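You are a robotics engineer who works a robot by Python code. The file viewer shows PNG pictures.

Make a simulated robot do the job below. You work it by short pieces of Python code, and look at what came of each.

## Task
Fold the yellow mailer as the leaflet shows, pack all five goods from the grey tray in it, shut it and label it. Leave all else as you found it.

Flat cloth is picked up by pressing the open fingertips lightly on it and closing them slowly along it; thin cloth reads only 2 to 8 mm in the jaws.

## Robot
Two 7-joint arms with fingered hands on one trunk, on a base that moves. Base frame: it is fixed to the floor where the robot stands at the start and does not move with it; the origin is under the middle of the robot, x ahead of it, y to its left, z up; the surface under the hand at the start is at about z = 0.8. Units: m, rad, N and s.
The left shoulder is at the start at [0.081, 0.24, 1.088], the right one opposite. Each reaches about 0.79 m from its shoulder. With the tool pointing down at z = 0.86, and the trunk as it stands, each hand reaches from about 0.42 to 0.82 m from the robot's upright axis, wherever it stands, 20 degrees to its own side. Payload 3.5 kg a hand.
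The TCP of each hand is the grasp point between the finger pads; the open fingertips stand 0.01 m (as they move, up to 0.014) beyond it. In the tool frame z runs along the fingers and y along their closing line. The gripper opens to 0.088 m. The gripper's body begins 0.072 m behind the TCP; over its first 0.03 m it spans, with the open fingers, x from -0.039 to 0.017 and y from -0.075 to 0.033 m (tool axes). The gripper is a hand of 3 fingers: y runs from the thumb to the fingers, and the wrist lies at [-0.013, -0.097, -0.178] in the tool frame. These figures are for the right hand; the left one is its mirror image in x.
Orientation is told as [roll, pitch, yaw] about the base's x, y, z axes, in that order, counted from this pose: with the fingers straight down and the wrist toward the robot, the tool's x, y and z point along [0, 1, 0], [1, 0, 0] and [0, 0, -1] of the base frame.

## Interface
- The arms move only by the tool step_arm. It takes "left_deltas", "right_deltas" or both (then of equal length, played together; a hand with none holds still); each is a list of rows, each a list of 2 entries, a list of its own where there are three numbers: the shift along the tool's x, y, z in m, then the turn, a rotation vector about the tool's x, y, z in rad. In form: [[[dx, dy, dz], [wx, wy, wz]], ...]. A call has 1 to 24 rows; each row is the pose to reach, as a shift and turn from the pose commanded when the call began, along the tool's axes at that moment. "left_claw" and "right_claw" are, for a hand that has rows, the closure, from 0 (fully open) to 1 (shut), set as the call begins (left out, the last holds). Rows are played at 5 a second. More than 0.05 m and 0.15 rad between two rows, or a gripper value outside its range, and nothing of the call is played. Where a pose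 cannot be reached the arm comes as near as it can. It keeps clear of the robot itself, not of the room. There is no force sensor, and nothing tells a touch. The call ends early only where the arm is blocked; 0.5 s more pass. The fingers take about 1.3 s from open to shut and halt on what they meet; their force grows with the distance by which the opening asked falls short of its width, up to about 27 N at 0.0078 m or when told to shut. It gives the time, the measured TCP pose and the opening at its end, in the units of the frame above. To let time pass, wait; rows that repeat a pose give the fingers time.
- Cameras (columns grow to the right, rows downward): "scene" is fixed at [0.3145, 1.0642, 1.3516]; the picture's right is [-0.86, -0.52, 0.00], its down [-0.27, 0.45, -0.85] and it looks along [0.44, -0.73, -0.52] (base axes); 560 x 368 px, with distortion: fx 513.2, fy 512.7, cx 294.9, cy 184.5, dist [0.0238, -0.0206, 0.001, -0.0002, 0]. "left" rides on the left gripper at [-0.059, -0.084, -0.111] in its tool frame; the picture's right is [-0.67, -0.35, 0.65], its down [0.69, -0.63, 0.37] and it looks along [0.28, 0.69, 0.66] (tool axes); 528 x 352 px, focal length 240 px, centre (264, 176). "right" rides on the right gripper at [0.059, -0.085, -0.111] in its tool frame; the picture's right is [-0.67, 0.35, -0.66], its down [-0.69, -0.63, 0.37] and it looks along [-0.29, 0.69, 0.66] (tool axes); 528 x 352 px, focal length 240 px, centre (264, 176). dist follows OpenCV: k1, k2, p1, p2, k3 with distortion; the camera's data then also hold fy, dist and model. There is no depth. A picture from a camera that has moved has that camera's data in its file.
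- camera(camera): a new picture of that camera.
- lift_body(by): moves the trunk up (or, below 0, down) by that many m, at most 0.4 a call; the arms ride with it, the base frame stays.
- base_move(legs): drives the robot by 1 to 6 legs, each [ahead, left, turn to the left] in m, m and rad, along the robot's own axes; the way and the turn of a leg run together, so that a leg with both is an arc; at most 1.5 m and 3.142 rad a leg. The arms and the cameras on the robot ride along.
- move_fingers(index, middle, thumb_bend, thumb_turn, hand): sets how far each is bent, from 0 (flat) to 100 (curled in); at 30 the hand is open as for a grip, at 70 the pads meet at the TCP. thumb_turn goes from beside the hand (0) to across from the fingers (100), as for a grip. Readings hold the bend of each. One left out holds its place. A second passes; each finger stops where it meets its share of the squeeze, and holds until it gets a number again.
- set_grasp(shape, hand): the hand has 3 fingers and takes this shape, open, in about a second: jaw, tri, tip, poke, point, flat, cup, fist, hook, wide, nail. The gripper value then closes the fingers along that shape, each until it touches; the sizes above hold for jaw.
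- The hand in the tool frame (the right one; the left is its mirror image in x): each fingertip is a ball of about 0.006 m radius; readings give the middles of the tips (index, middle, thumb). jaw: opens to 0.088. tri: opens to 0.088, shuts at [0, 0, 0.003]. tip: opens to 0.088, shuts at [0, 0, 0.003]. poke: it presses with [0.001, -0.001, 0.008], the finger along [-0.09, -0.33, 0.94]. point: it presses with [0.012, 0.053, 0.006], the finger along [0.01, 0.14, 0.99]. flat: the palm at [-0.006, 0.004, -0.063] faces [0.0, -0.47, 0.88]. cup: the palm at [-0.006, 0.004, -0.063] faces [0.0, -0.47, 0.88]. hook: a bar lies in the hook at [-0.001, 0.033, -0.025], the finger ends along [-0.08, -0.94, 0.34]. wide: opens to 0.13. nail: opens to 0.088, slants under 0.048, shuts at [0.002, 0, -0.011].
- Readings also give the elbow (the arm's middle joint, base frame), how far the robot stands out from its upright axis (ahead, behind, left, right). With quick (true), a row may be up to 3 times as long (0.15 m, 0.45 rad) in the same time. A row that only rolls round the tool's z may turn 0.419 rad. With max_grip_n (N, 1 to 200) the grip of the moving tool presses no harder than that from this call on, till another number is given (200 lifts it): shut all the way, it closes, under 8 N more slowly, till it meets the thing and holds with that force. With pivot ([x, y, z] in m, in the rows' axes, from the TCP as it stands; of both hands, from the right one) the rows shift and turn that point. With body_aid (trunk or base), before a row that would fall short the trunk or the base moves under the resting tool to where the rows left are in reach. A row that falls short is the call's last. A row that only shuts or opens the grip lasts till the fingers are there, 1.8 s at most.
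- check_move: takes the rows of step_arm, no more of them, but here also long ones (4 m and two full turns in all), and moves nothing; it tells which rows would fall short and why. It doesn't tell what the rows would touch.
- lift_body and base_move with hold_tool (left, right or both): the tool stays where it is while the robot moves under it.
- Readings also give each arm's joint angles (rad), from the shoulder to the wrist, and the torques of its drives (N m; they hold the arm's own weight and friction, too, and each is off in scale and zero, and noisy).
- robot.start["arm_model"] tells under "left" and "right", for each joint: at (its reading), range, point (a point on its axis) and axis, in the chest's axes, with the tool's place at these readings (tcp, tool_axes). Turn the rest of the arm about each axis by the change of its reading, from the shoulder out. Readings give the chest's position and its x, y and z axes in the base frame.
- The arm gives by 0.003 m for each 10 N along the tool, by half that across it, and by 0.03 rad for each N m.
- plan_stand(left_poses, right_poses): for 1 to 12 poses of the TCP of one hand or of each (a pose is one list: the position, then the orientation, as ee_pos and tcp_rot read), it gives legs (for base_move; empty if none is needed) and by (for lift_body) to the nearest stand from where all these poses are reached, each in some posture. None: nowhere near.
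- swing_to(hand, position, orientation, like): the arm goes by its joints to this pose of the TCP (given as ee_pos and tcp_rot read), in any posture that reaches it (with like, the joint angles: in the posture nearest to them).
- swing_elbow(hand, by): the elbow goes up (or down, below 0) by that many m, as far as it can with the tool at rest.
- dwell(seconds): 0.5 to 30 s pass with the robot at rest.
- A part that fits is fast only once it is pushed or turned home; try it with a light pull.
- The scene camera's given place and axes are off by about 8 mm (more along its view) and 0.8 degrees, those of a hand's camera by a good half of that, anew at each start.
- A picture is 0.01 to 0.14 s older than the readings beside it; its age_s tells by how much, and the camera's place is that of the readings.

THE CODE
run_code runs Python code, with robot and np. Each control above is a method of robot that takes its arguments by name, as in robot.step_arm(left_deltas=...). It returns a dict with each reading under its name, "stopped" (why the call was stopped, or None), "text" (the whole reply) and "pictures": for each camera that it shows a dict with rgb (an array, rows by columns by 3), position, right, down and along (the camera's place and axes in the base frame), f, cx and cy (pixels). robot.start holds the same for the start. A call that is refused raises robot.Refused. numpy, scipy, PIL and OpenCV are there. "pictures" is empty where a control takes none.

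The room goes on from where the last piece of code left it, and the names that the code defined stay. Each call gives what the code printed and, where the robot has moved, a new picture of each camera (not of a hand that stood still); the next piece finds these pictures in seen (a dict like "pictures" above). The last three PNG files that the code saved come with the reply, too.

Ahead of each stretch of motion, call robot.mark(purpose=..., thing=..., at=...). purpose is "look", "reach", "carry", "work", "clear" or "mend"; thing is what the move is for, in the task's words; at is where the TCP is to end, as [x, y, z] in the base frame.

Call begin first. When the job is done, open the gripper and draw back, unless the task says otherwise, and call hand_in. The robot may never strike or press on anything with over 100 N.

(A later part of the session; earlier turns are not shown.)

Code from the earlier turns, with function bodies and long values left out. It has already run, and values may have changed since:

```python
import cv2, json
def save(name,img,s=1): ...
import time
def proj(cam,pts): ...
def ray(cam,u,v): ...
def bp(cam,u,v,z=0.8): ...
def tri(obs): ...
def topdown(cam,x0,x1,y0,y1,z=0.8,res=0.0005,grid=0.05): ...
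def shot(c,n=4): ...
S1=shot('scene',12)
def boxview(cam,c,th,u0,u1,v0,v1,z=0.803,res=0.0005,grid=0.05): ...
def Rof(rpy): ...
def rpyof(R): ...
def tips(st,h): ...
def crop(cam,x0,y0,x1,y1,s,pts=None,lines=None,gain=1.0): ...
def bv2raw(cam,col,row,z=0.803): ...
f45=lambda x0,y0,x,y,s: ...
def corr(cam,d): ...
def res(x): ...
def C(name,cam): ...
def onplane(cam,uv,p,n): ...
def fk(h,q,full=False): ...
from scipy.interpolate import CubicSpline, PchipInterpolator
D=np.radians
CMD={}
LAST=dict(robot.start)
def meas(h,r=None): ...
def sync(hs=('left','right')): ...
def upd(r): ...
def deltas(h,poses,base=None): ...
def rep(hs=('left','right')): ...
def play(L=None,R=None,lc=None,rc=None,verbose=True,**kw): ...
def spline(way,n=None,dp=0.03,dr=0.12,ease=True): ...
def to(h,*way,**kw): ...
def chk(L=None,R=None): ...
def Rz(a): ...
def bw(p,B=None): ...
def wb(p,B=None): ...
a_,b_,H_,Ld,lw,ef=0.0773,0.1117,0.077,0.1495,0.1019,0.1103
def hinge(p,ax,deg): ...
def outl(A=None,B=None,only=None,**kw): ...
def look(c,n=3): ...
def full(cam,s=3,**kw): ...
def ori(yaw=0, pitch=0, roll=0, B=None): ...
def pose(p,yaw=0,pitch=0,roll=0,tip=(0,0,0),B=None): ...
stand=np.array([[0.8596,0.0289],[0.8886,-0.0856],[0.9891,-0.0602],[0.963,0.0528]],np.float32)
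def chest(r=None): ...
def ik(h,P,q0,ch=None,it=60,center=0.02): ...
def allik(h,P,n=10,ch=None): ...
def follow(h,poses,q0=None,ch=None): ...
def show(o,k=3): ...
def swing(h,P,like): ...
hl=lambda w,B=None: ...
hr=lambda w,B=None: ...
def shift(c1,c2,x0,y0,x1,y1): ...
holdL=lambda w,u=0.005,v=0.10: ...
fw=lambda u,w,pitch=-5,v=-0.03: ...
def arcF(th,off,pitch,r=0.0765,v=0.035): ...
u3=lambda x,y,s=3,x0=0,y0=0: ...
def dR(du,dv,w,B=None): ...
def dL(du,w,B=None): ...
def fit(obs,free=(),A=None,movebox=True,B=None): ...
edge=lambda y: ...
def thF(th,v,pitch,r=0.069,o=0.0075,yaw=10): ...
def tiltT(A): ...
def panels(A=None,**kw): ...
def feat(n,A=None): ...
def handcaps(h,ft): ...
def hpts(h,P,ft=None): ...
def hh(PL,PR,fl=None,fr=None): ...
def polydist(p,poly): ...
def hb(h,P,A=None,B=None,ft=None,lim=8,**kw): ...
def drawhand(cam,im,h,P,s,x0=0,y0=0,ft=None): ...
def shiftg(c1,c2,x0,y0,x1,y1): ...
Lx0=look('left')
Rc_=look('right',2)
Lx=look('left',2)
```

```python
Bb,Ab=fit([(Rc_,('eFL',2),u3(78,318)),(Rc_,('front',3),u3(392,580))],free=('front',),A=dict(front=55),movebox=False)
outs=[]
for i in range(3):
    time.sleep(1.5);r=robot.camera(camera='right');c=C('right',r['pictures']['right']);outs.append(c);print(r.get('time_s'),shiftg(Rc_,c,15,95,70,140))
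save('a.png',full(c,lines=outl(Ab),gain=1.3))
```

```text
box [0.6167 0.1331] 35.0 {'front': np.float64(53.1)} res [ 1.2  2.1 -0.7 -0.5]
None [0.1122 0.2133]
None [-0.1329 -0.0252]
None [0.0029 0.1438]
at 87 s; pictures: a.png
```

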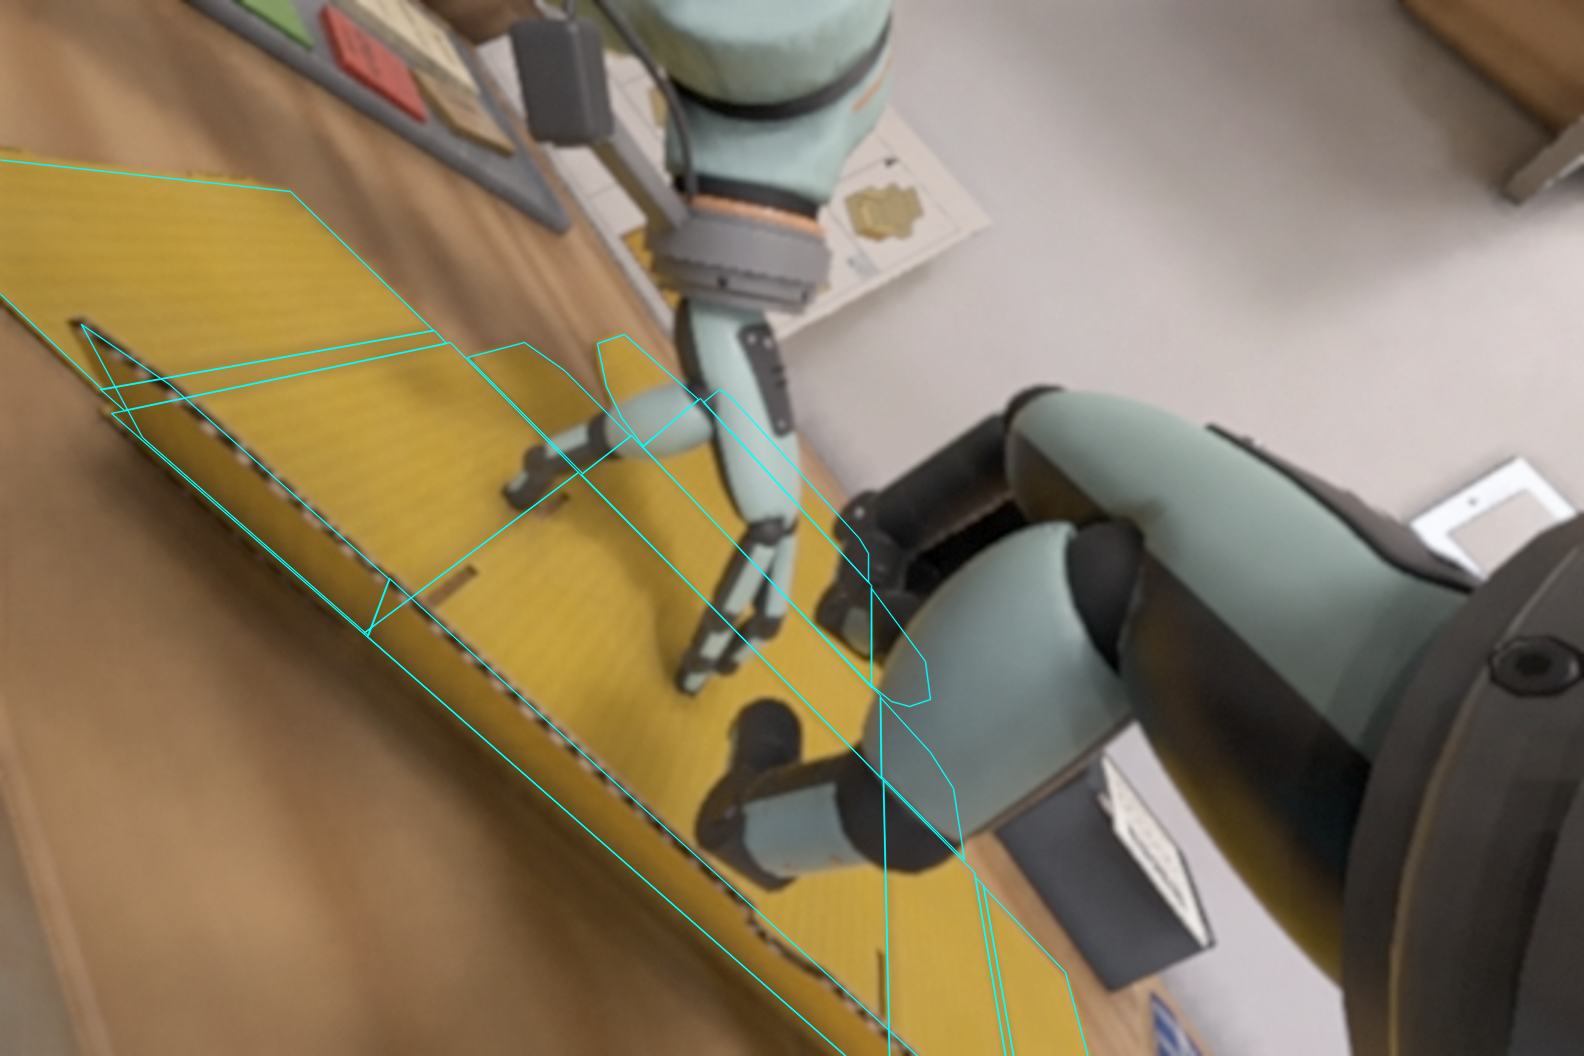

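```python
HL=pose((0.052,0.075,0.005),-97,1)
Lp=to('left',pose((0.014,0.07,0.014),-95,1),pose((0.05,0.075,0.014),-97,1),HL,n=6)
Rp=to('right',thF(48,0.06,38,0.095,yaw=5),thF(42,0.068,44,0.073,yaw=5),n=6)
ths=np.array([52,64,76,88,100,112,124,136,146,155,162,167])
Rq=[thF(t,0.07,p,r,yaw=5) for t,p,r in zip(ths,np.interp(ths,[52,100,140,167],[46,52,52,42]),np.interp(ths,[52,120,167],[0.069,0.069,0.069]))]
for t,r_ in list(zip(ths,Rq)): print(round(t),hh(HL,r_),hb('right',r_,front=t+2),{k:v for k,v in hb('left',HL,front=t,lim=15).items() if k[:2] in('fr','eF')})
print([hb('right',x,front=53,lim=10) for x in Rp])
r=chk(Lp,Rp+Rq)
```

```text
52 (123, 'palm', 'mid1') {'front:mid2': 8, 'front:th3': 4} {}
64 (114, 'palm', 'mid1') {'front:th3': 4} {}
76 (105, 'palm', 'mid1') {'front:th3': 4} {}
88 (94, 'palm', 'mid1') {'front:th3': 4} {}
100 (82, 'palm', 'mid1') {'front:th3': 4} {}
112 (68, 'palm', 'mid1') {'front:th3': 3} {}
124 (53, 'palm', 'mid1') {'front:th2': 5, 'front:th3': 3} {}
136 (39, 'palm', 'mid1') {'front:th2': 1, 'front:th3': 2} {}
146 (26, 'palm', 'mid1') {'front:th2': -1, 'front:th3': 0} {}
155 (15, 'palm', 'mid1') {'front:th2': -3, 'front:th3': -2} {}
162 (8, 'palm', 'mid1') {'front:th2': -4, 'front:th3': -3} {}
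167 (6, 'palm', 'mid1') {'base:th2': 3, 'base:th3': 5, 'front:th2': -5, 'front:th3': -4, 'table:th2': 7, 'table:th3': 8} {}
[{}, {}, {}, {}, {}, {'front:ix2': 9, 'front:mid2': 5, 'front:mid3': 6}]
every row is in reach
left fingertips at the last pose, as now bent (base frame): [[0.636, 0.178, 0.805], [0.648, 0.185, 0.804], [0.593, 0.266, 0.804]]
right fingertips at the last pose, as now bent (base frame): [[0.555, 0.179, 0.854], [0.568, 0.174, 0.858], [0.567, 0.185, 0.824]]
at 89 s; pictures: scene
```

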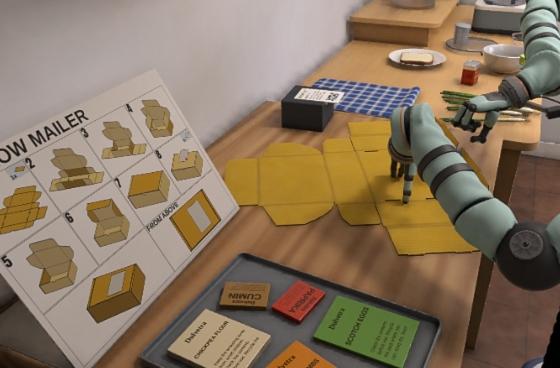

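```python
HL=pose((0.057,0.075,0.005),-97,1)
Lp=to('left',pose((0.014,0.07,0.014),-95,1),pose((0.055,0.075,0.014),-97,1),HL,n=6)
Rp=to('right',thF(48,0.06,38,0.097,yaw=5),thF(43,0.068,45,0.075,yaw=5),n=6)
ths=np.array([52,64,76,88,100,112,124,136,146,155,161,164])
Rq=[thF(t,0.068,p,0.069,yaw=5) for t,p in zip(ths,np.interp(ths,[52,100,140,164],[47,52,52,44]))]
robot.mark(purpose='work',thing='front wall of the mailer',at=list(Rq[-1][0]))
play(Lp,Rp+Rq);print(LAST['time_s'],LAST['right_fingertips'])
Lx0=look('left',1)
r=upd(robot.dwell(seconds=4));rep(['right']);print(LAST['time_s'],LAST['right_fingertips'])
Rr=[thF(t,v,p,r_,yaw=5) for t,v,p,r_ in ((150,0.068,48,0.07),(132,0.068,50,0.072),(114,0.068,50,0.074),(96,0.065,48,0.077),(80,0.055,44,0.085),(70,0.03,38,0.10),(68,0.0,32,0.115))]
robot.mark(purpose='clear',thing='front wall of the mailer',at=list(Rr[-1][0]))
play(R=Rr)
Rc_=look('right',2);Lx=look('left',2)
save('a.png',full(Lx0,lines=outl(front=170),gain=1.3));save('b.png',full(Lx,lines=outl(front=75),gain=1.3));save('c.png',full(Rc_,lines=outl(front=75),gain=1.3))
```

```text
left p [0.6195 0.2265 0.8102] err mm [-0.8 -0.7  5.2] rot [-0.002 -0.011  0.002] gap 0.082 bend [30.0, 30.0, 35.0, 99.0] tq [10.85, 3.47, 3.25, 2.45, 0.37, -0.35, 0.19]
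  right p [0.5787 0.1928 0.8461] err mm [-7.2 -2.5 11.3] rot [-0.02   0.021  0.003] gap 0.0134 bend [95.0, 93.0, 50.0, 100.0] tq [-0.44, 2.59, -5.1, -6.48, 2.59, 0.97, -0.43]
93.4 [[0.0035, -0.0117, -0.0423], [-0.0074, -0.0034, -0.0401], [0.0014, -0.0162, -0.0139]]
  right p [0.5794 0.1929 0.8464] err mm [-6.5 -2.4 11.6] rot [-0.02   0.021  0.003] gap 0.0135 bend [95.0, 93.0, 50.0, 100.0] tq [-0.47, 2.23, -4.73, -5.84, 2.43, 0.88, -0.4]
97.7 [[0.0035, -0.0117, -0.0423], [-0.0074, -0.0034, -0.0401], [0.0014, -0.0162, -0.0139]]
  right p [0.5303 0.0761 0.9063] err mm [-1.8  1.5 -1. ] rot [ 0.002 -0.005  0.004] gap 0.0176 bend [95.0, 93.0, 47.0, 100.0] tq [6.23, 2.17, 3.61, 1.72, -0.14, -0.11, -0.1]
at 101 s; pictures: scene, right, left, a.png, b.png, c.png
```

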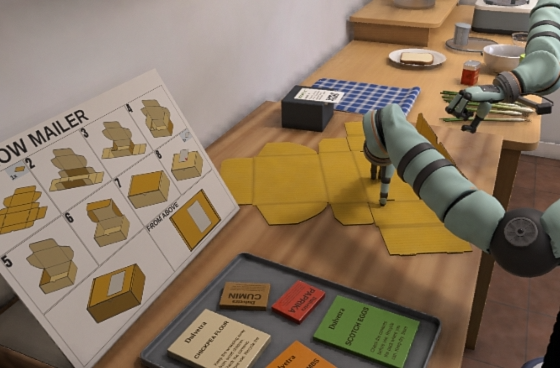

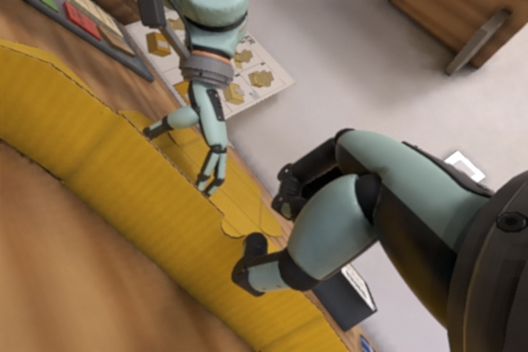

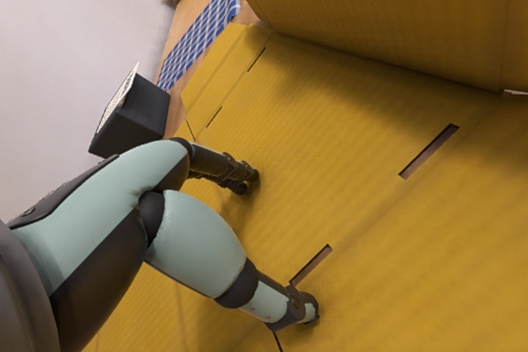

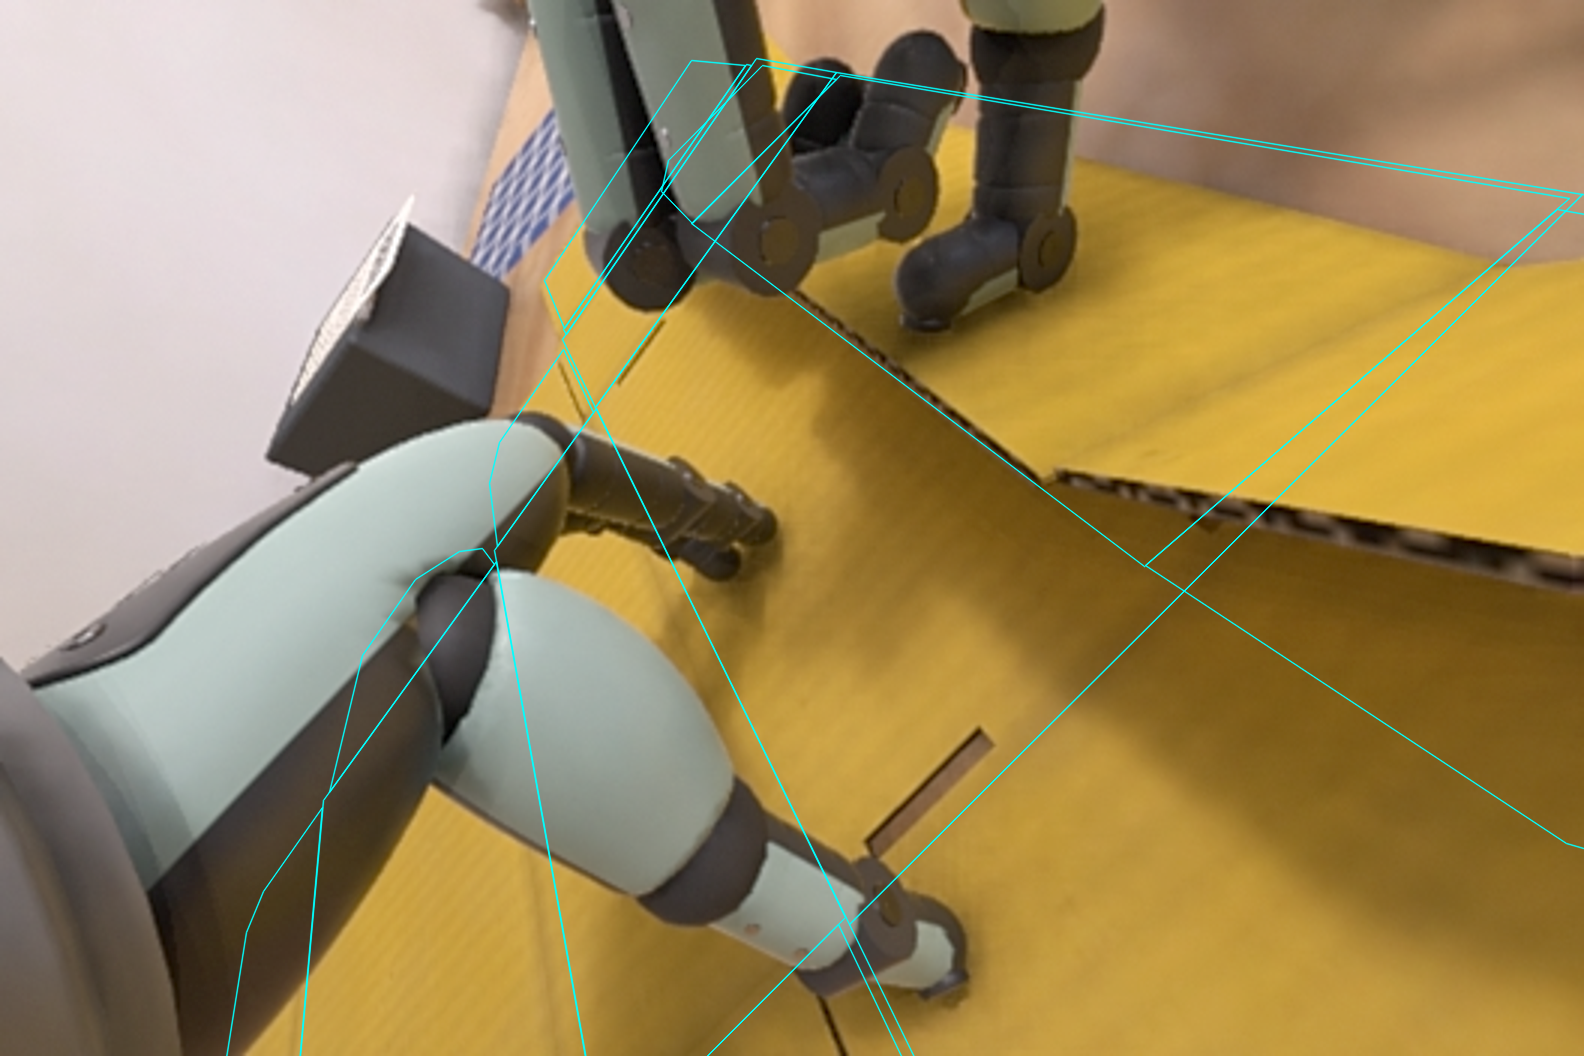

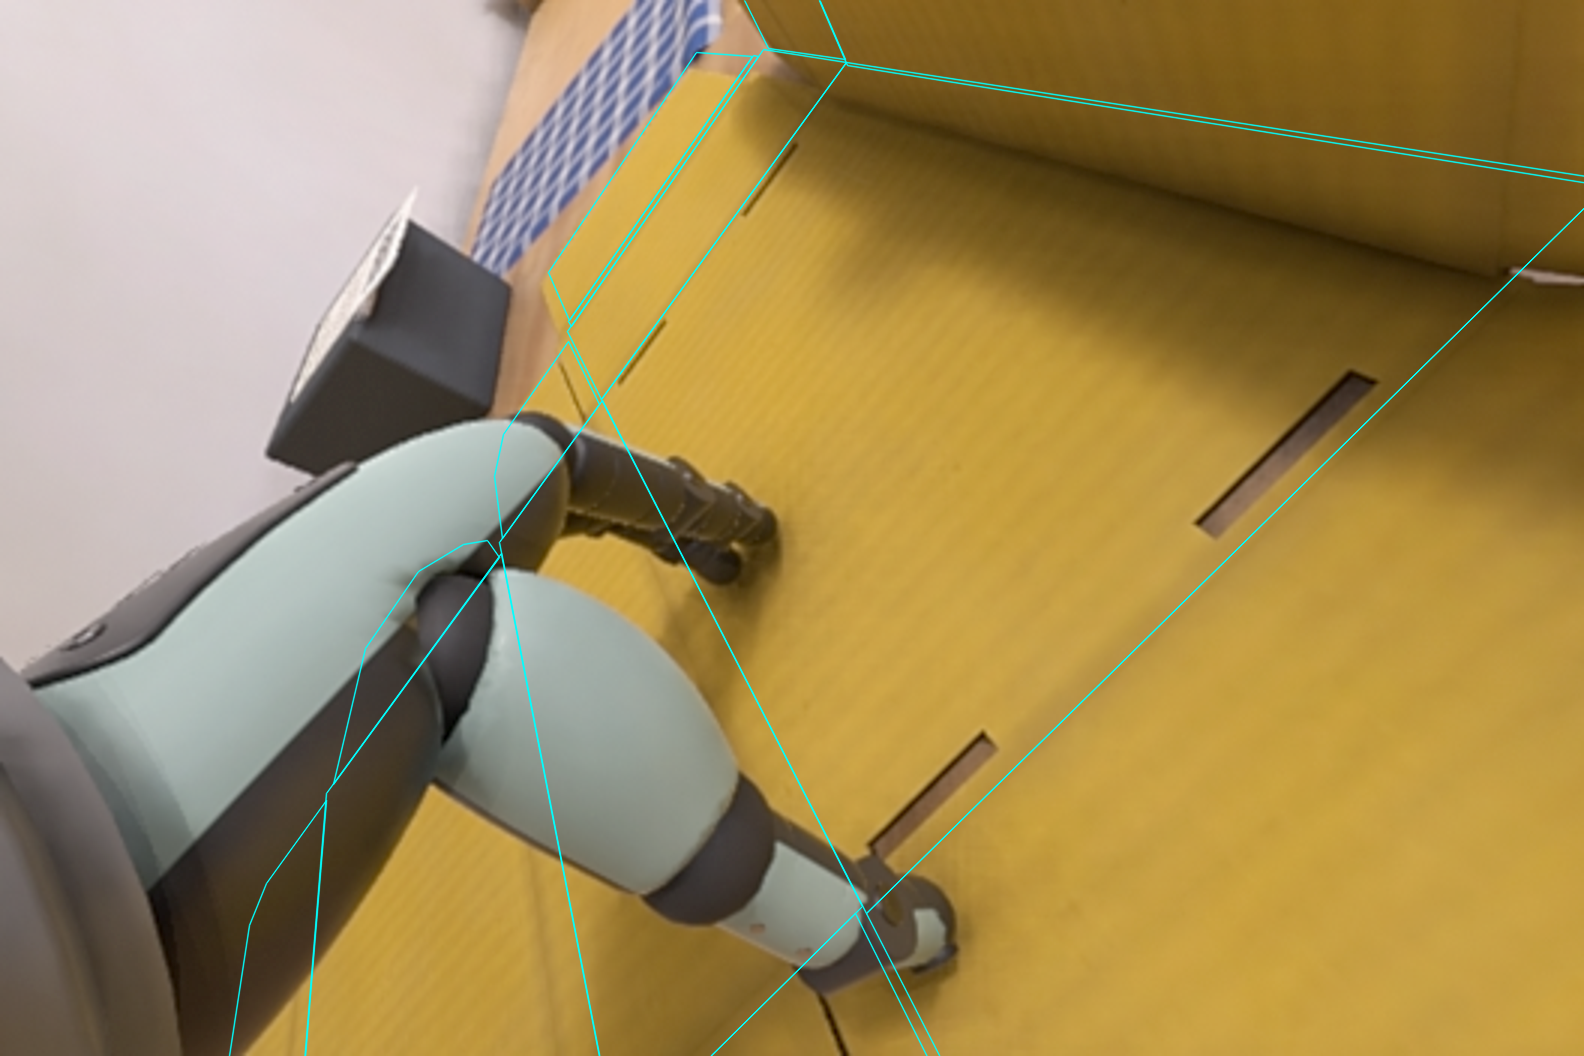

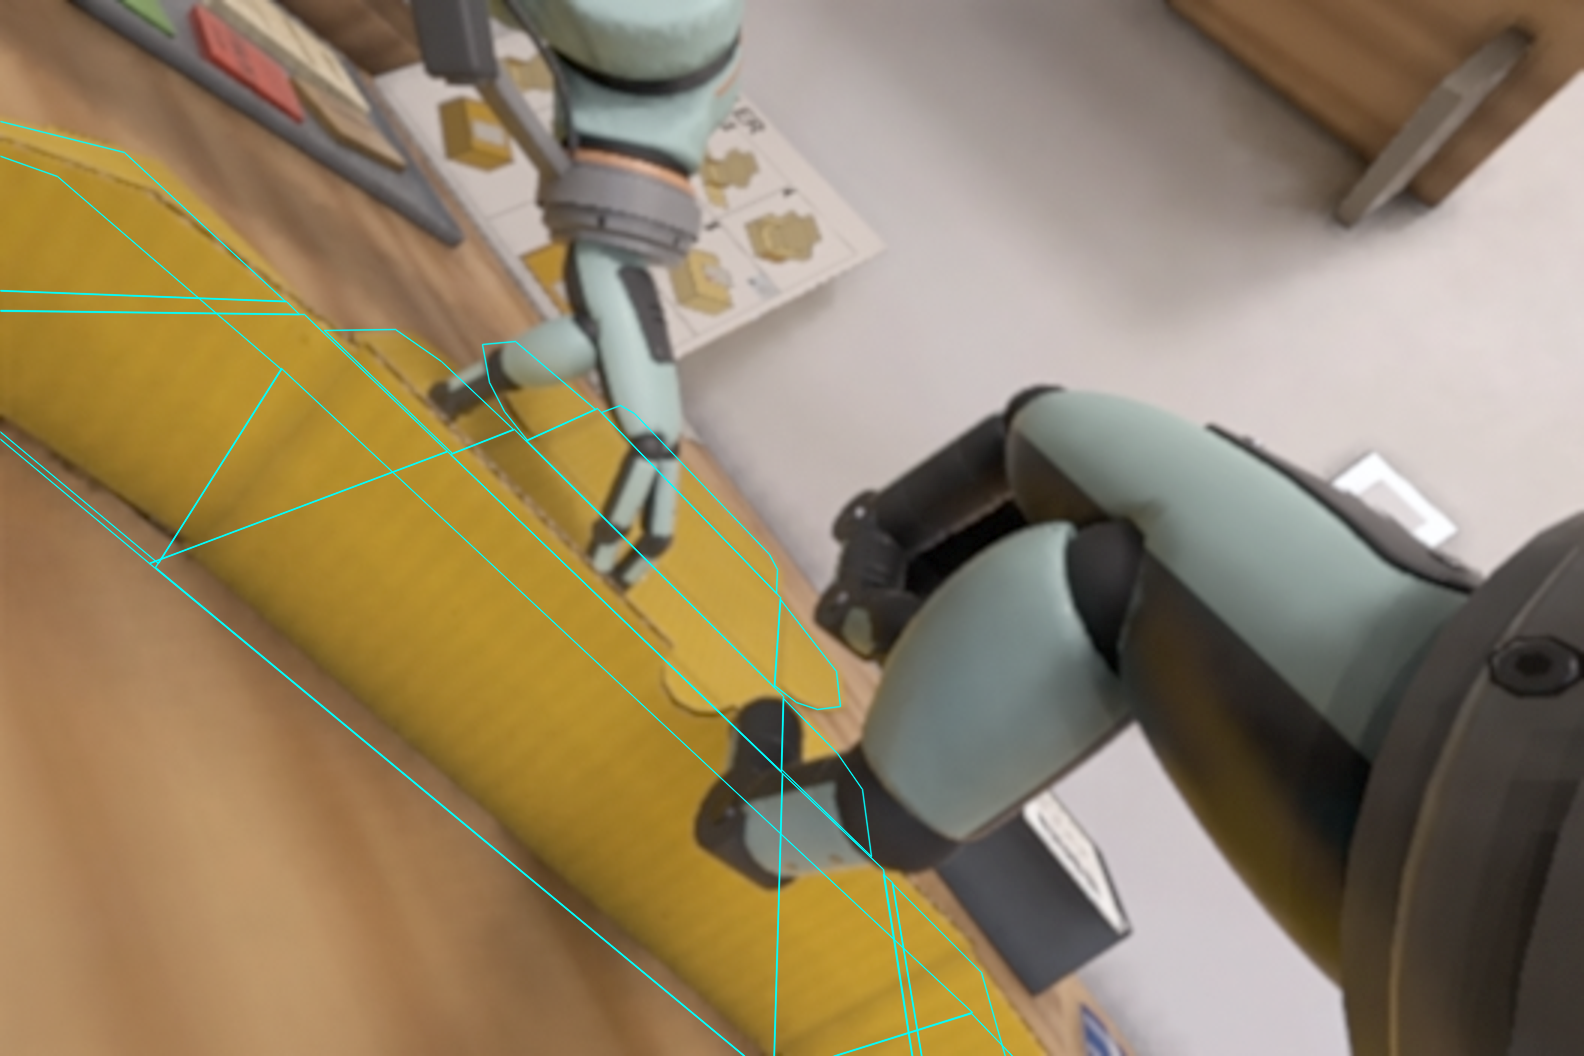

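```python
Sx=look('scene')
print('leaflet',shiftg(S1,Sx,150,170,215,260),'stand',shiftg(S1,Sx,280,82,345,130))
BOX,A1=fit([(Lx,'F2L',u3(1364,377)),(Lx,'F1L',u3(1206,530)),(Lx,'B1L',u3(990,740)),(Lx,'F2R',u3(796,143)),(Lx,'F1R',u3(744,214)),(Lx,'B1R',u3(664,320)),(Lx,'B2R',u3(620,383)),(Lx,('iR',2),u3(692,70)),(Rc_,('front',3),u3(356,340)),(Rc_,('eFL',3),u3(150,190))],free=('front','eFL'),A=dict(front=83))
_,A0=fit([(Lx0,('front',3),u3(1043,482))],free=('front',),A=dict(front=150),movebox=False)
save('a.png',crop(Sx,210,80,560,300,4.5,lines=outl(A1)));save('b.png',full(Rc_,lines=outl(A1),gain=1.3));save('c.png',full(Lx0,lines=outl(A0),gain=1.3))
```

```text
leaflet [-0.0222 -0.0201] stand [-0.0128  0.    ]
box [0.6274 0.14  ] 34.0 {'front': np.float64(83.0), 'eFL': np.float64(-6.3)} res [ 0.8  0.3  0.3  0.9  0.1  0.9  0.2 -0.5 -0.1 -0.3  0.4 -0.1 -0.5 -0.1 -1.3 -1.4  0.7  4.2  0.  -0.8]
box [0.6274 0.14  ] 34.0 {'front': np.float64(143.5)} res [-0.5 -0. ]
at 103 s; pictures: a.png, b.png, c.png
```

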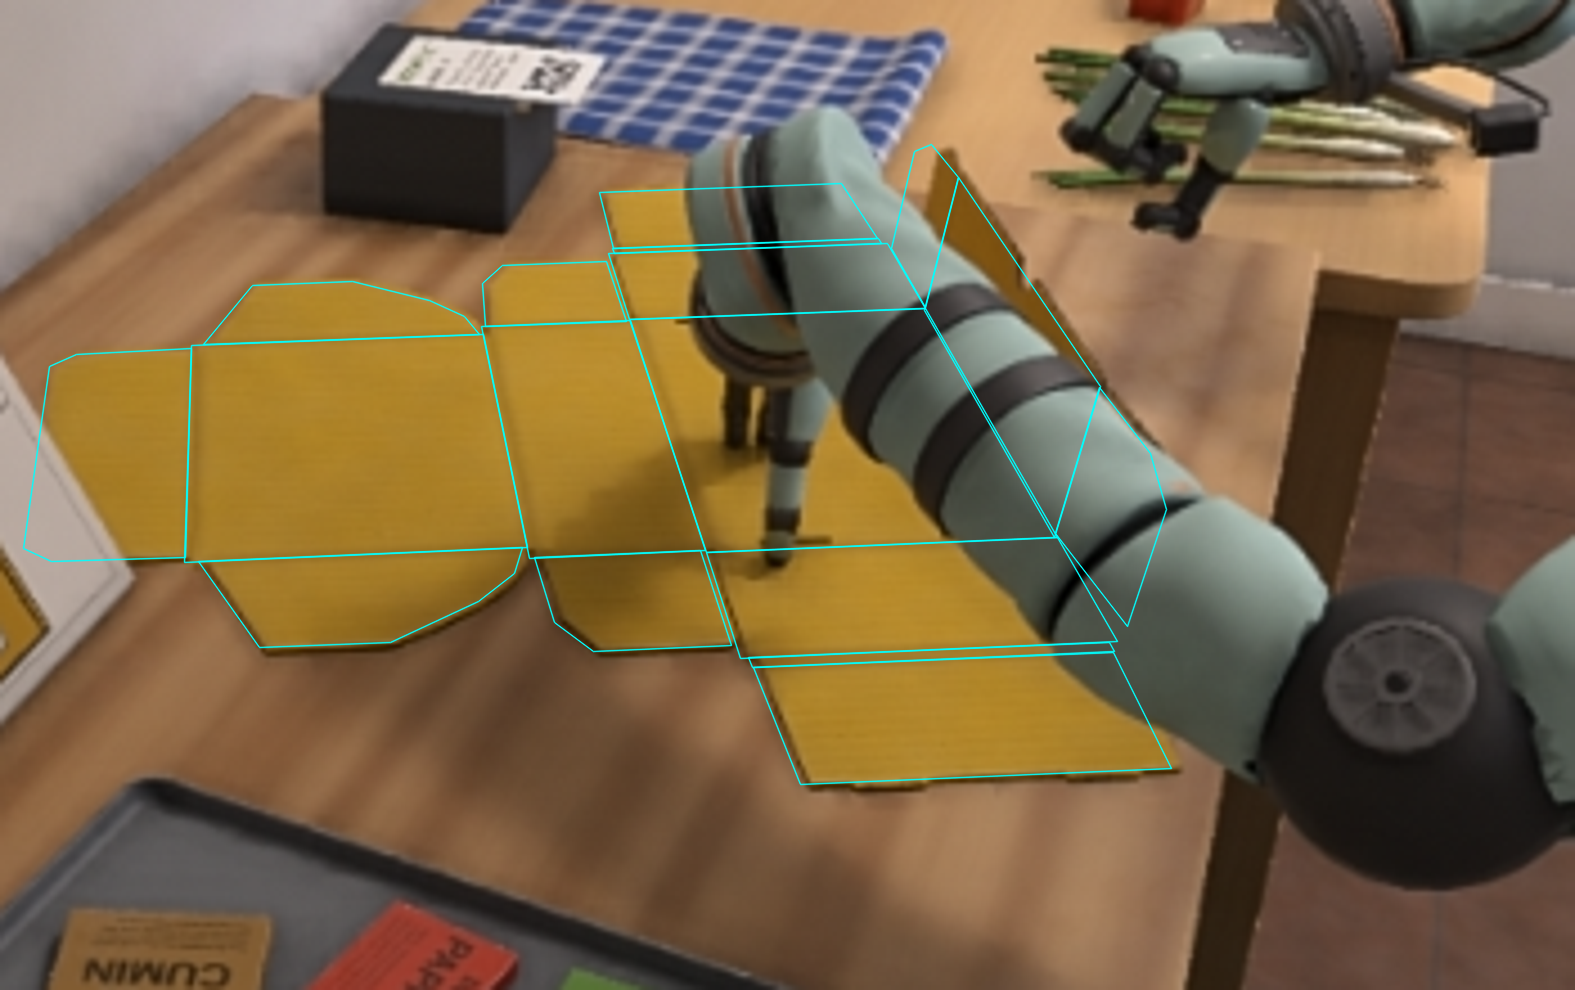

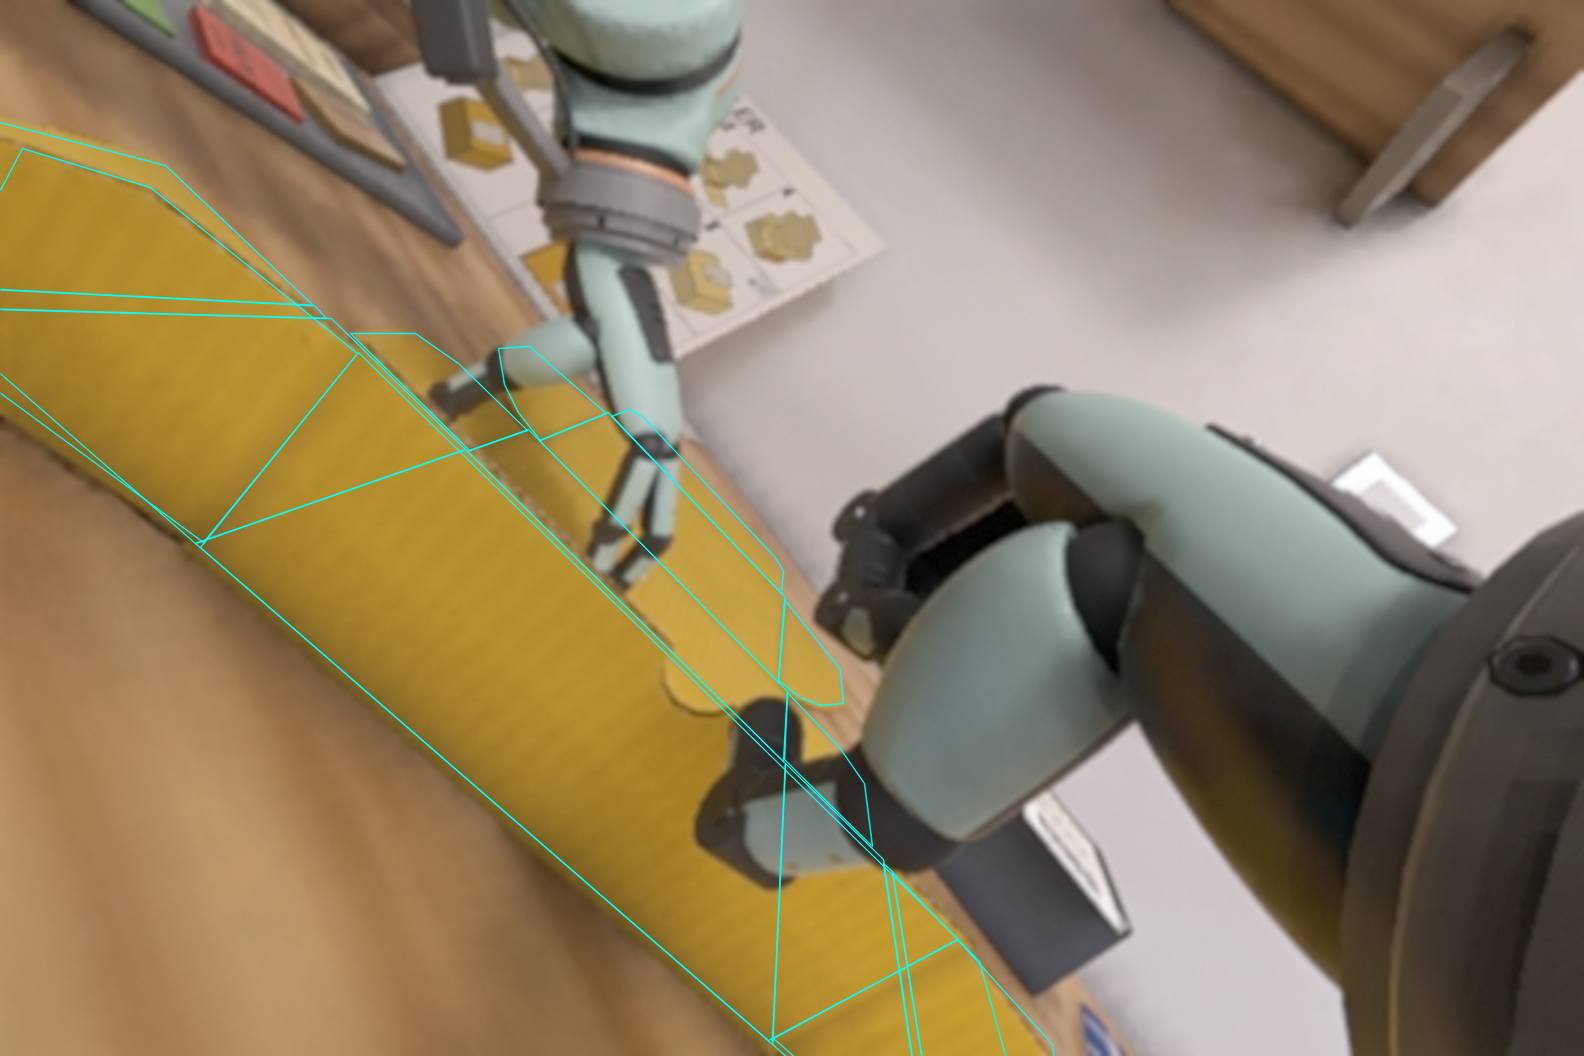

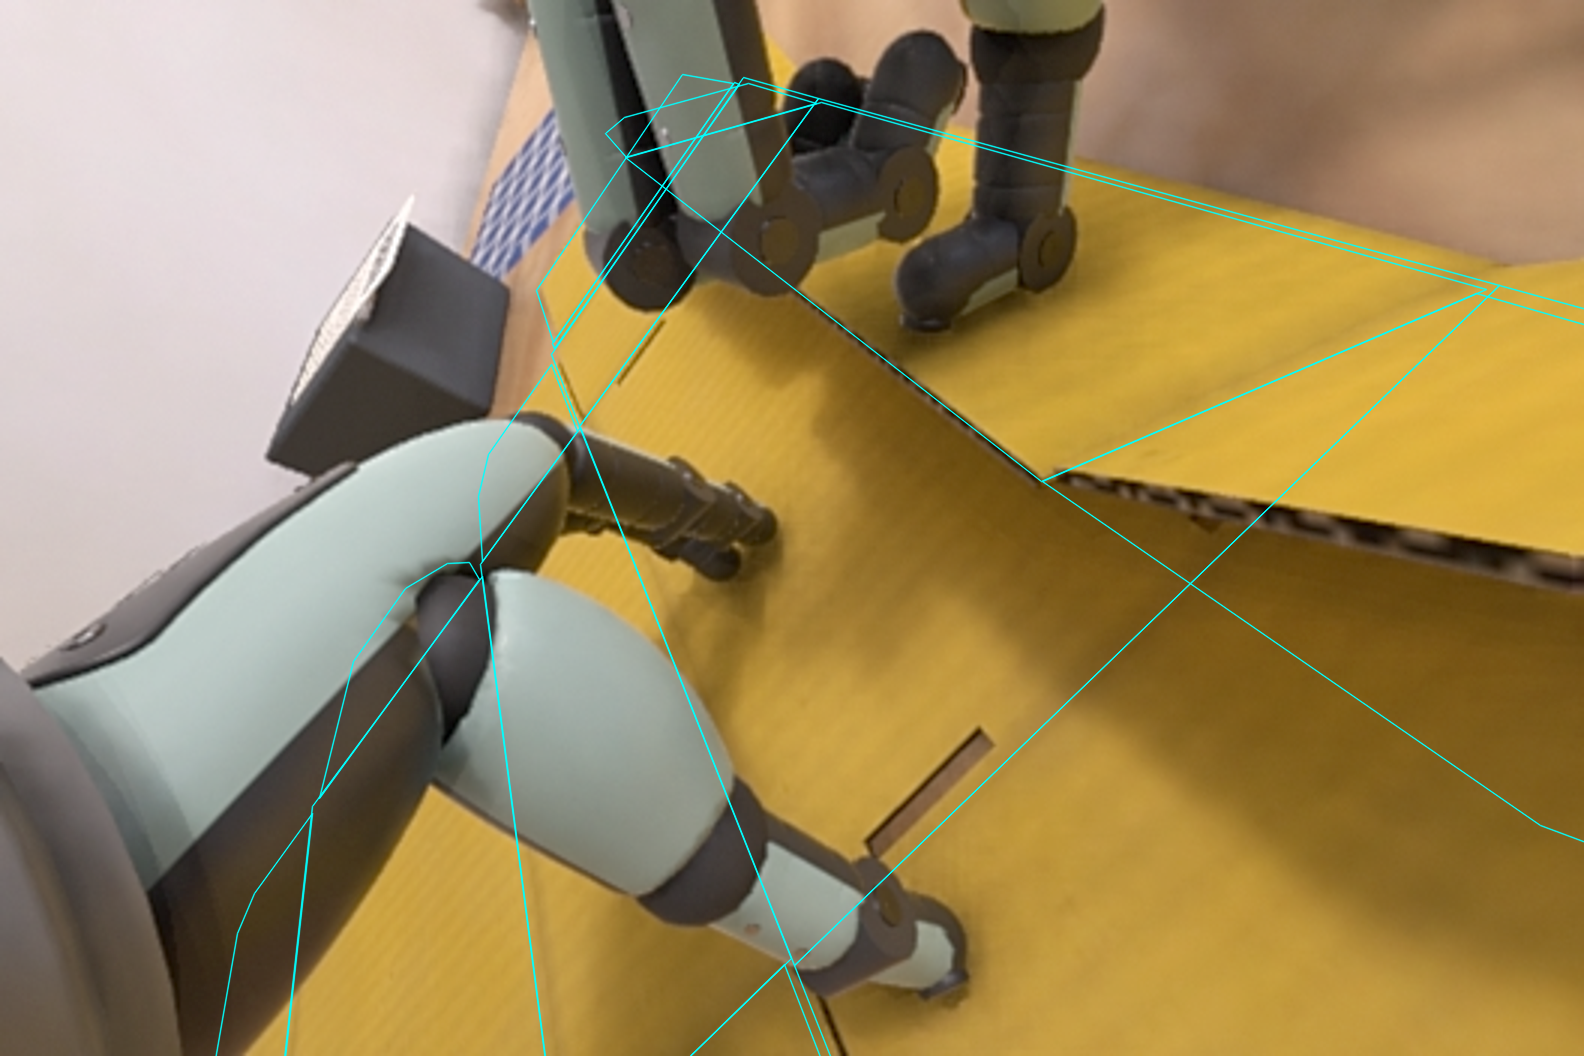

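```python
Bold=[0.6167,0.1331,D(35.0)];Bnew=list(BOX)
BOX=Bold
r1=[thF(t,0.07,p,0.066,yaw=5) for t,p in ((126,56),(114,53),(101,49),(88,44),(76,39),(68,37),(60,35),(52,33),(45,31))]
BOX=Bnew
def mind(P,th,B):
    p,r,n=hpts('right',P);p=wb(p,B);f=panels(front=th)['front'];f[2:]+= (f[2]-f[1])/0.0752*0.002
    d=polydist(p,f)-r-0.001;m=np.array([x[:2] in('ix','mi') for x in n]);return round(d[m].min()*1e3)
print('first');
for th in (60,70,80,90,100): print(th,[mind(P,th,Bold) for P in r1])
print('second')
for th in (83,90,100,110,120): print(th,[mind(P,th,Bnew) for P in Rr])
```

```text
first
60 [45, 38, 30, 24, 17, 10, 4, -2, -6]
70 [32, 25, 18, 14, 7, 4, -1, -4, -6]
80 [19, 12, 11, 7, 5, 4, 2, -1, -6]
90 [6, 6, 6, 8, 10, 10, 7, 6, 8]
100 [0, 4, 10, 16, 18, 17, 17, 18, 21]
second
83 [27, 15, 14, 19, 31, 46, 57]
90 [19, 7, 11, 21, 36, 50, 60]
100 [6, 2, 14, 29, 45, 58, 67]
110 [-7, 4, 21, 40, 55, 68, 78]
120 [-8, 13, 33, 52, 67, 81, 90]
at 103 s; pictures: none, as the robot has not moved
```

```python
STATE=dict(front=83,eFL=-6,eFR=-7)
def pinF(r=0.056,v=-0.04,B=None,dw=0,th=83):
    t=D(th);return pose((-a_-r*np.cos(t),v,0.002+r*np.sin(t)+dw),0,90-th,B=B)
robot.mark(purpose='reach',thing='front wall of the mailer',at=list(pinF()[0]))
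r=upd(robot.set_grasp(shape='jaw',hand='right'));print(LAST['right_fingertips'],LAST['right_bend'])
Rp=to('right',pinF(0.085),pinF(),dp=0.02,dr=0.1)
ftj=[[0.005,0.049,0.002],[-0.009,0.05,0.003],[0,-0.05,0.001]]
print([hb('right',x,STATE,ft=ftj) for x in Rp],[hh(CMD['left'],x,fr=ftj) for x in Rp])
play(R=Rp,rc=0.45);print(LAST['right_fingertips'])
Rc_=look('right',2);save('a.png',full(Rc_,lines=outl(STATE),gain=1.3))
Bd0=list(BOX);Bway=np.array([Bd0,[0.592,0.128,D(29)],[0.548,0.128,D(18)],[0.51,0.13,D(8)]]);fB=PchipInterpolator([0,.3,.65,1],Bway)
leaf=np.array([[0.822,0.424],[0.77,0.83],[0.95,0.85],[1.0,0.44]],np.float32)
for s in np.linspace(0,1,11):
    pts=np.vstack([np.linspace(l[i],l[i+1],15) for l in outl(B=fB(s)) for i in range(len(l)-1)])
    print([round(-max(cv2.pointPolygonTest(o,(float(p[0]),float(p[1])),True) for p in pts),3) for o in (stand,leaf)],end='; ')
```

```text
[[0.0046, 0.0465, 0.0026], [-0.0087, 0.0443, 0.0039], [0.0, -0.0487, 0.0018]] [33.0, 35.0, 35.0, 98.0]
[{}, {}, {}, {}, {}, {}, {}] [(106, 'palm', 'ix3'), (102, 'palm', 'ix3'), (99, 'palm', 'ix3'), (97, 'palm', 'ix3'), (95, 'palm', 'ix3'), (91, 'ix1', 'ix3'), (84, 'ix1', 'ix3')]
  right p [0.5797 0.0591 0.8565] err mm [-0.4 -0.7 -1.1] rot [0.004 0.003 0.001] gap 0.047 bend [48.0, 48.0, 50.0, 100.0] tq [7.48, 2.63, 4.12, 0.48, -0.13, 0.04, -0.07]
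[[0.0044, 0.0307, 0.0023], [-0.0083, 0.0295, 0.0029], [0.0001, -0.0312, 0.0022]]
[0.039, 0.006]; [0.04, 0.016]; [0.047, 0.028]; [0.054, 0.039]; [0.045, 0.052]; [0.037, 0.069]; [0.027, 0.081]; [0.017, 0.087]; [0.024, 0.094]; [0.037, 0.102]; [0.049, 0.111];
at 107 s; pictures: scene, right, a.png
```

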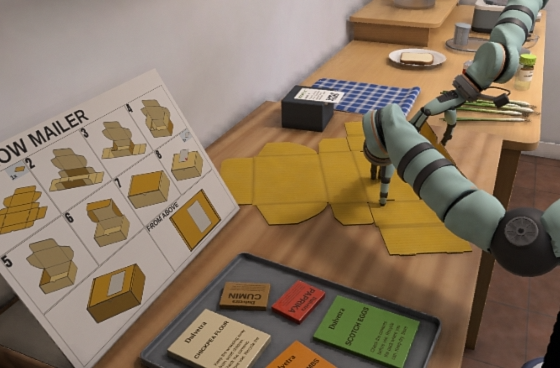

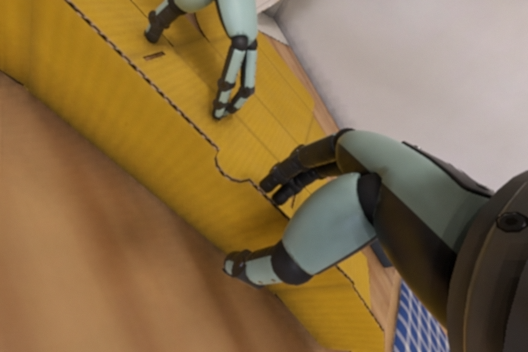

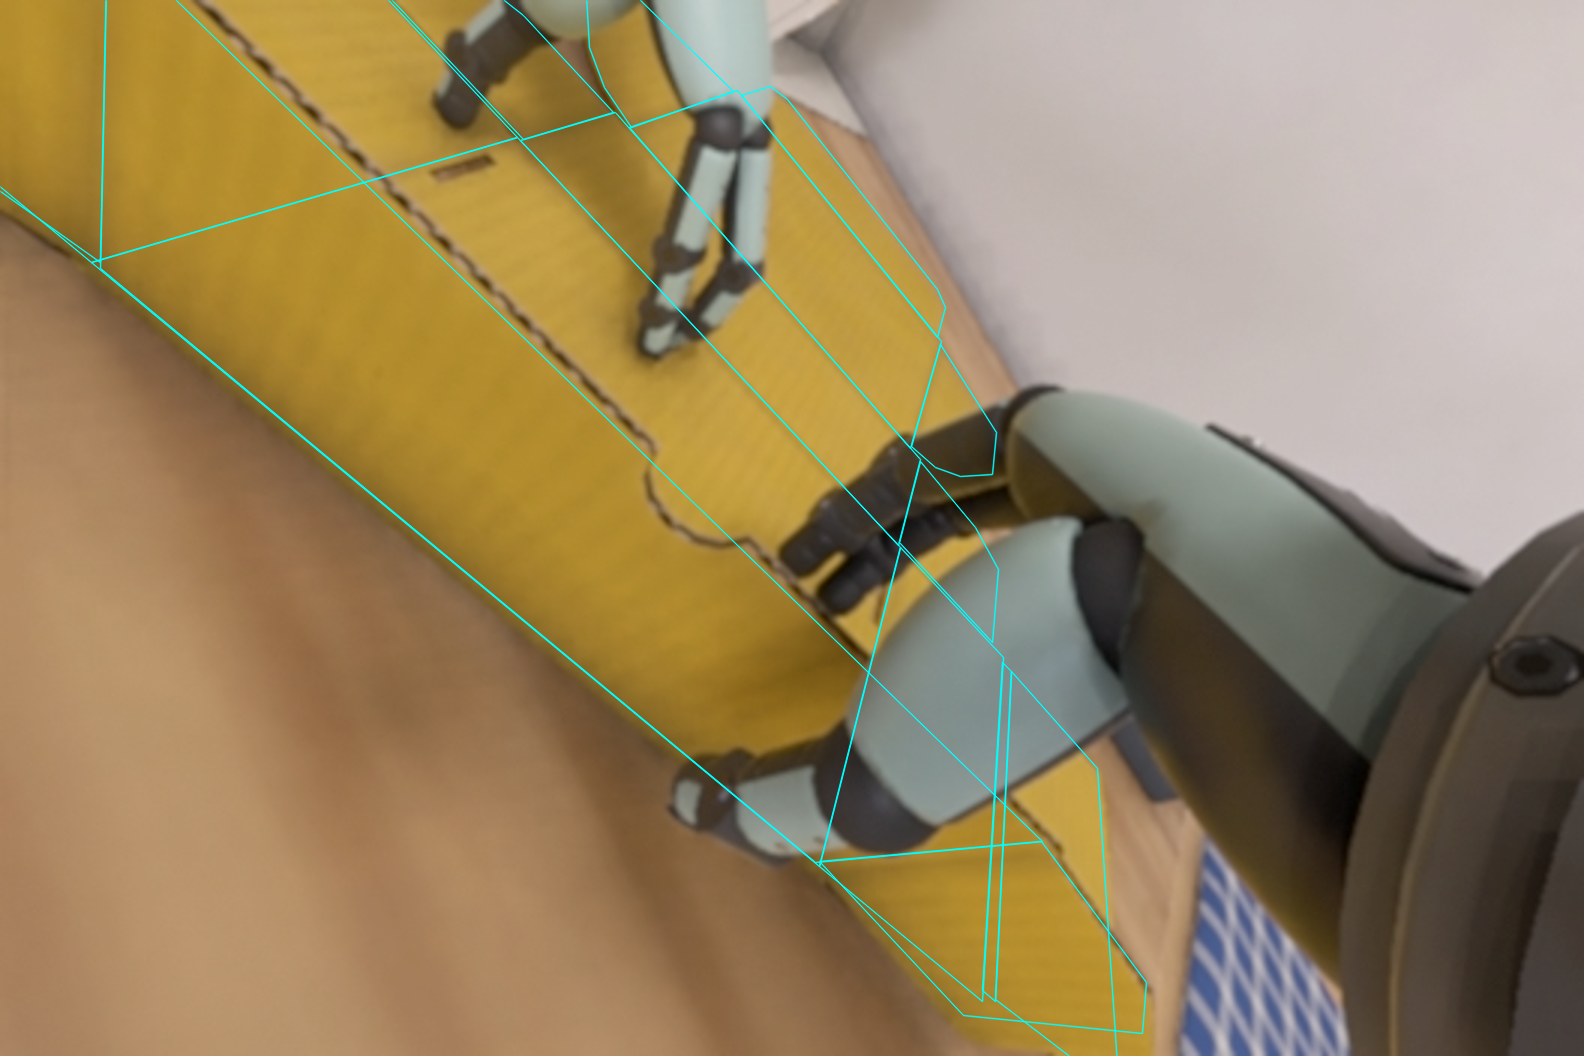

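```python
def frame(a,b):
    a=np.array(a,float);a/=np.linalg.norm(a);b=np.array(b,float);b=b-a*(a@b);b/=np.linalg.norm(b);return np.stack([a,b,np.cross(a,b)],1)
def aim(h,p,head,slope,cam,tip,B=None):
    # fingertip 'tip' (tool frame) at box point p; ring-to-tip line along heading/slope (deg, slope>0 down); camera side toward 'cam' (box frame)
    B=BOX if B is None else B;sx=-1 if h=='left' else 1
    dt=np.array(tip)-np.array([-0.013*sx,-0.05,-0.117]);dw=np.array([np.cos(D(head))*np.cos(D(slope)),np.sin(D(head))*np.cos(D(slope)),-np.sin(D(slope))])
    R=Rz(B[2])@frame(dw,cam)@frame(dt,[sx,0,0]).T
    return (bw(p,B)-R@np.array(tip),R)
TP={'left':np.array([-0.012,0.053,0.0]),'right':np.array([0.012,0.053,0.0])}
Bt=list(fB(1))
pre=aim('left',(0.17,0.215,0.06),-65,35,(-0.5,0,1),TP['left'],Bt)
ins=aim('left',(0.205,0.135,0.008),-65,25,(0,0,1),TP['left'],Bt)
ss=np.linspace(0,1,17)[1:];ss=0.7*ss+0.3*(3*ss**2-2*ss**3)
Rp=[pinF(B=fB(s),dw=0.001) for s in ss]
up=(CMD['left'][0]+[0,0.005,0.03],CMD['left'][1])
Lp=spline([up,(up[0]+[0.0,0.05,0.03],up[1]),pre],n=16)
print([hh(l,r_)[0] for l,r_ in zip(Lp,Rp)]);print([hb('left',l,STATE,fB(s),lim=15) for l,s in zip(Lp,ss)])
r=chk([up]+Lp+[ins],[CMD['right']]+Rp)
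show(follow('left',[up]+Lp+[ins]))
```

```text
[113, 132, 150, 168, 186, 204, 222, 239, 255, 270, 283, 294, 304, 310, 310, 307]
[{}, {}, {}, {}, {}, {}, {}, {}, {}, {}, {}, {}, {}, {}, {}, {}]
every row is in reach
left fingertips at the last pose, as now bent (base frame): [[0.689, 0.294, 0.804], [0.685, 0.3, 0.792], [0.599, 0.302, 0.836]]
right fingertips at the last pose, as now bent (base frame): [[0.461, 0.089, 0.859], [0.463, 0.075, 0.859], [0.401, 0.076, 0.852]]
   0 [ 1.08  0.55 -0.56  1.38  1.68 -1.52 -0.09] e0.000 m0.95 [0.33 0.45 0.95]
   3 [ 1.09  0.65 -0.51  1.39  1.81 -1.6  -0.11] e0.000 m1.05 [0.33 0.48 0.97]
   6 [ 1.05  0.7  -0.44  1.35  1.87 -1.6   0.02] e0.000 m1.00 [0.32 0.5  0.96]
   9 [ 0.99  0.74 -0.36  1.31  1.9  -1.61  0.18] e0.000 m0.96 [0.3  0.51 0.96]
   12 [ 0.93  0.76 -0.27  1.31  1.92 -1.62  0.36] e0.000 m0.95 [0.29 0.52 0.95]
   15 [ 0.86  0.76 -0.21  1.34  1.9  -1.61  0.56] e0.000 m0.96 [0.27 0.53 0.94]
   17 [ 0.9   0.51 -0.2   1.06  1.88 -1.45  0.88] e0.000 m0.91 [0.3  0.46 0.91]
at 109 s; pictures: scene
```

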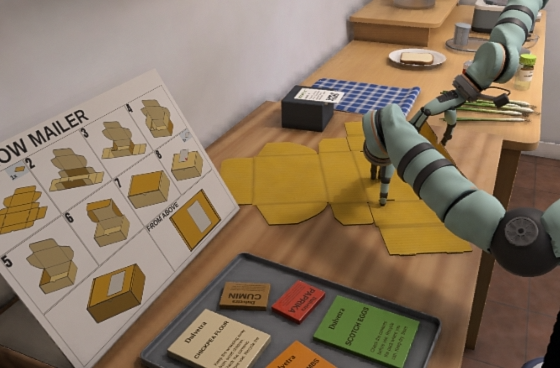

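```python
robot.mark(purpose='carry',thing='yellow mailer',at=list(Rp[-1][0]))
play(R=[CMD['right']],rc=1.0,max_grip_n=22);print(LAST['right_fingertips'])
play([up]+Lp,[CMD['right']]+Rp)
r=upd(robot.set_grasp(shape='point',hand='left'));print(LAST['left_fingertips'],LAST['left_bend'])
BOX=list(Bt)
Sx=look('scene');Lx=look('left');Rc_=look('right')
save('a.png',crop(Sx,210,80,560,300,4.5,lines=outl(STATE)));save('b.png',full(Rc_,lines=outl(STATE),gain=1.3));save('c.png',full(Lx,lines=outl(STATE),gain=1.3))
```

```text
right p [0.5795 0.0612 0.8576] err mm [-0.6  1.4  0. ] rot [0.007 0.    0.003] gap 0.0 bend [71.0, 71.0, 68.0, 100.0] tq [8.33, 2.7, 4.81, 0.37, -0.18, 0.1, -0.05]
[[0.0048, 0.0019, 0.0028], [-0.0095, 0.0024, 0.0029], [0.0002, -0.0088, 0.0017]]
  left p [0.5995 0.3897 0.8604] err mm [0.9 1.4 1.6] rot [-0.    -0.005  0.001] gap 0.0822 bend [30.0, 30.0, 35.0, 97.0] tq [11.54, 8.06, 6.09, 2.37, 0.33, 0.33, 0.13]
  right p [0.4307 0.0804 0.8587] err mm [-1.6  1.7  0.1] rot [-0.004  0.004  0.001] gap 0.0 bend [71.0, 71.0, 68.0, 100.0] tq [6.57, 1.75, 2.9, 1.78, -0.01, -0.11, -0.08]
[[-0.0125, 0.0528, 0.0015], [0.0077, -0.0064, -0.0455], [-0.0173, 0.0281, -0.0217]] [26.0, 98.0, 100.0, 61.0]
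at 118 s; pictures: scene, right, left, a.png, b.png, c.png
```

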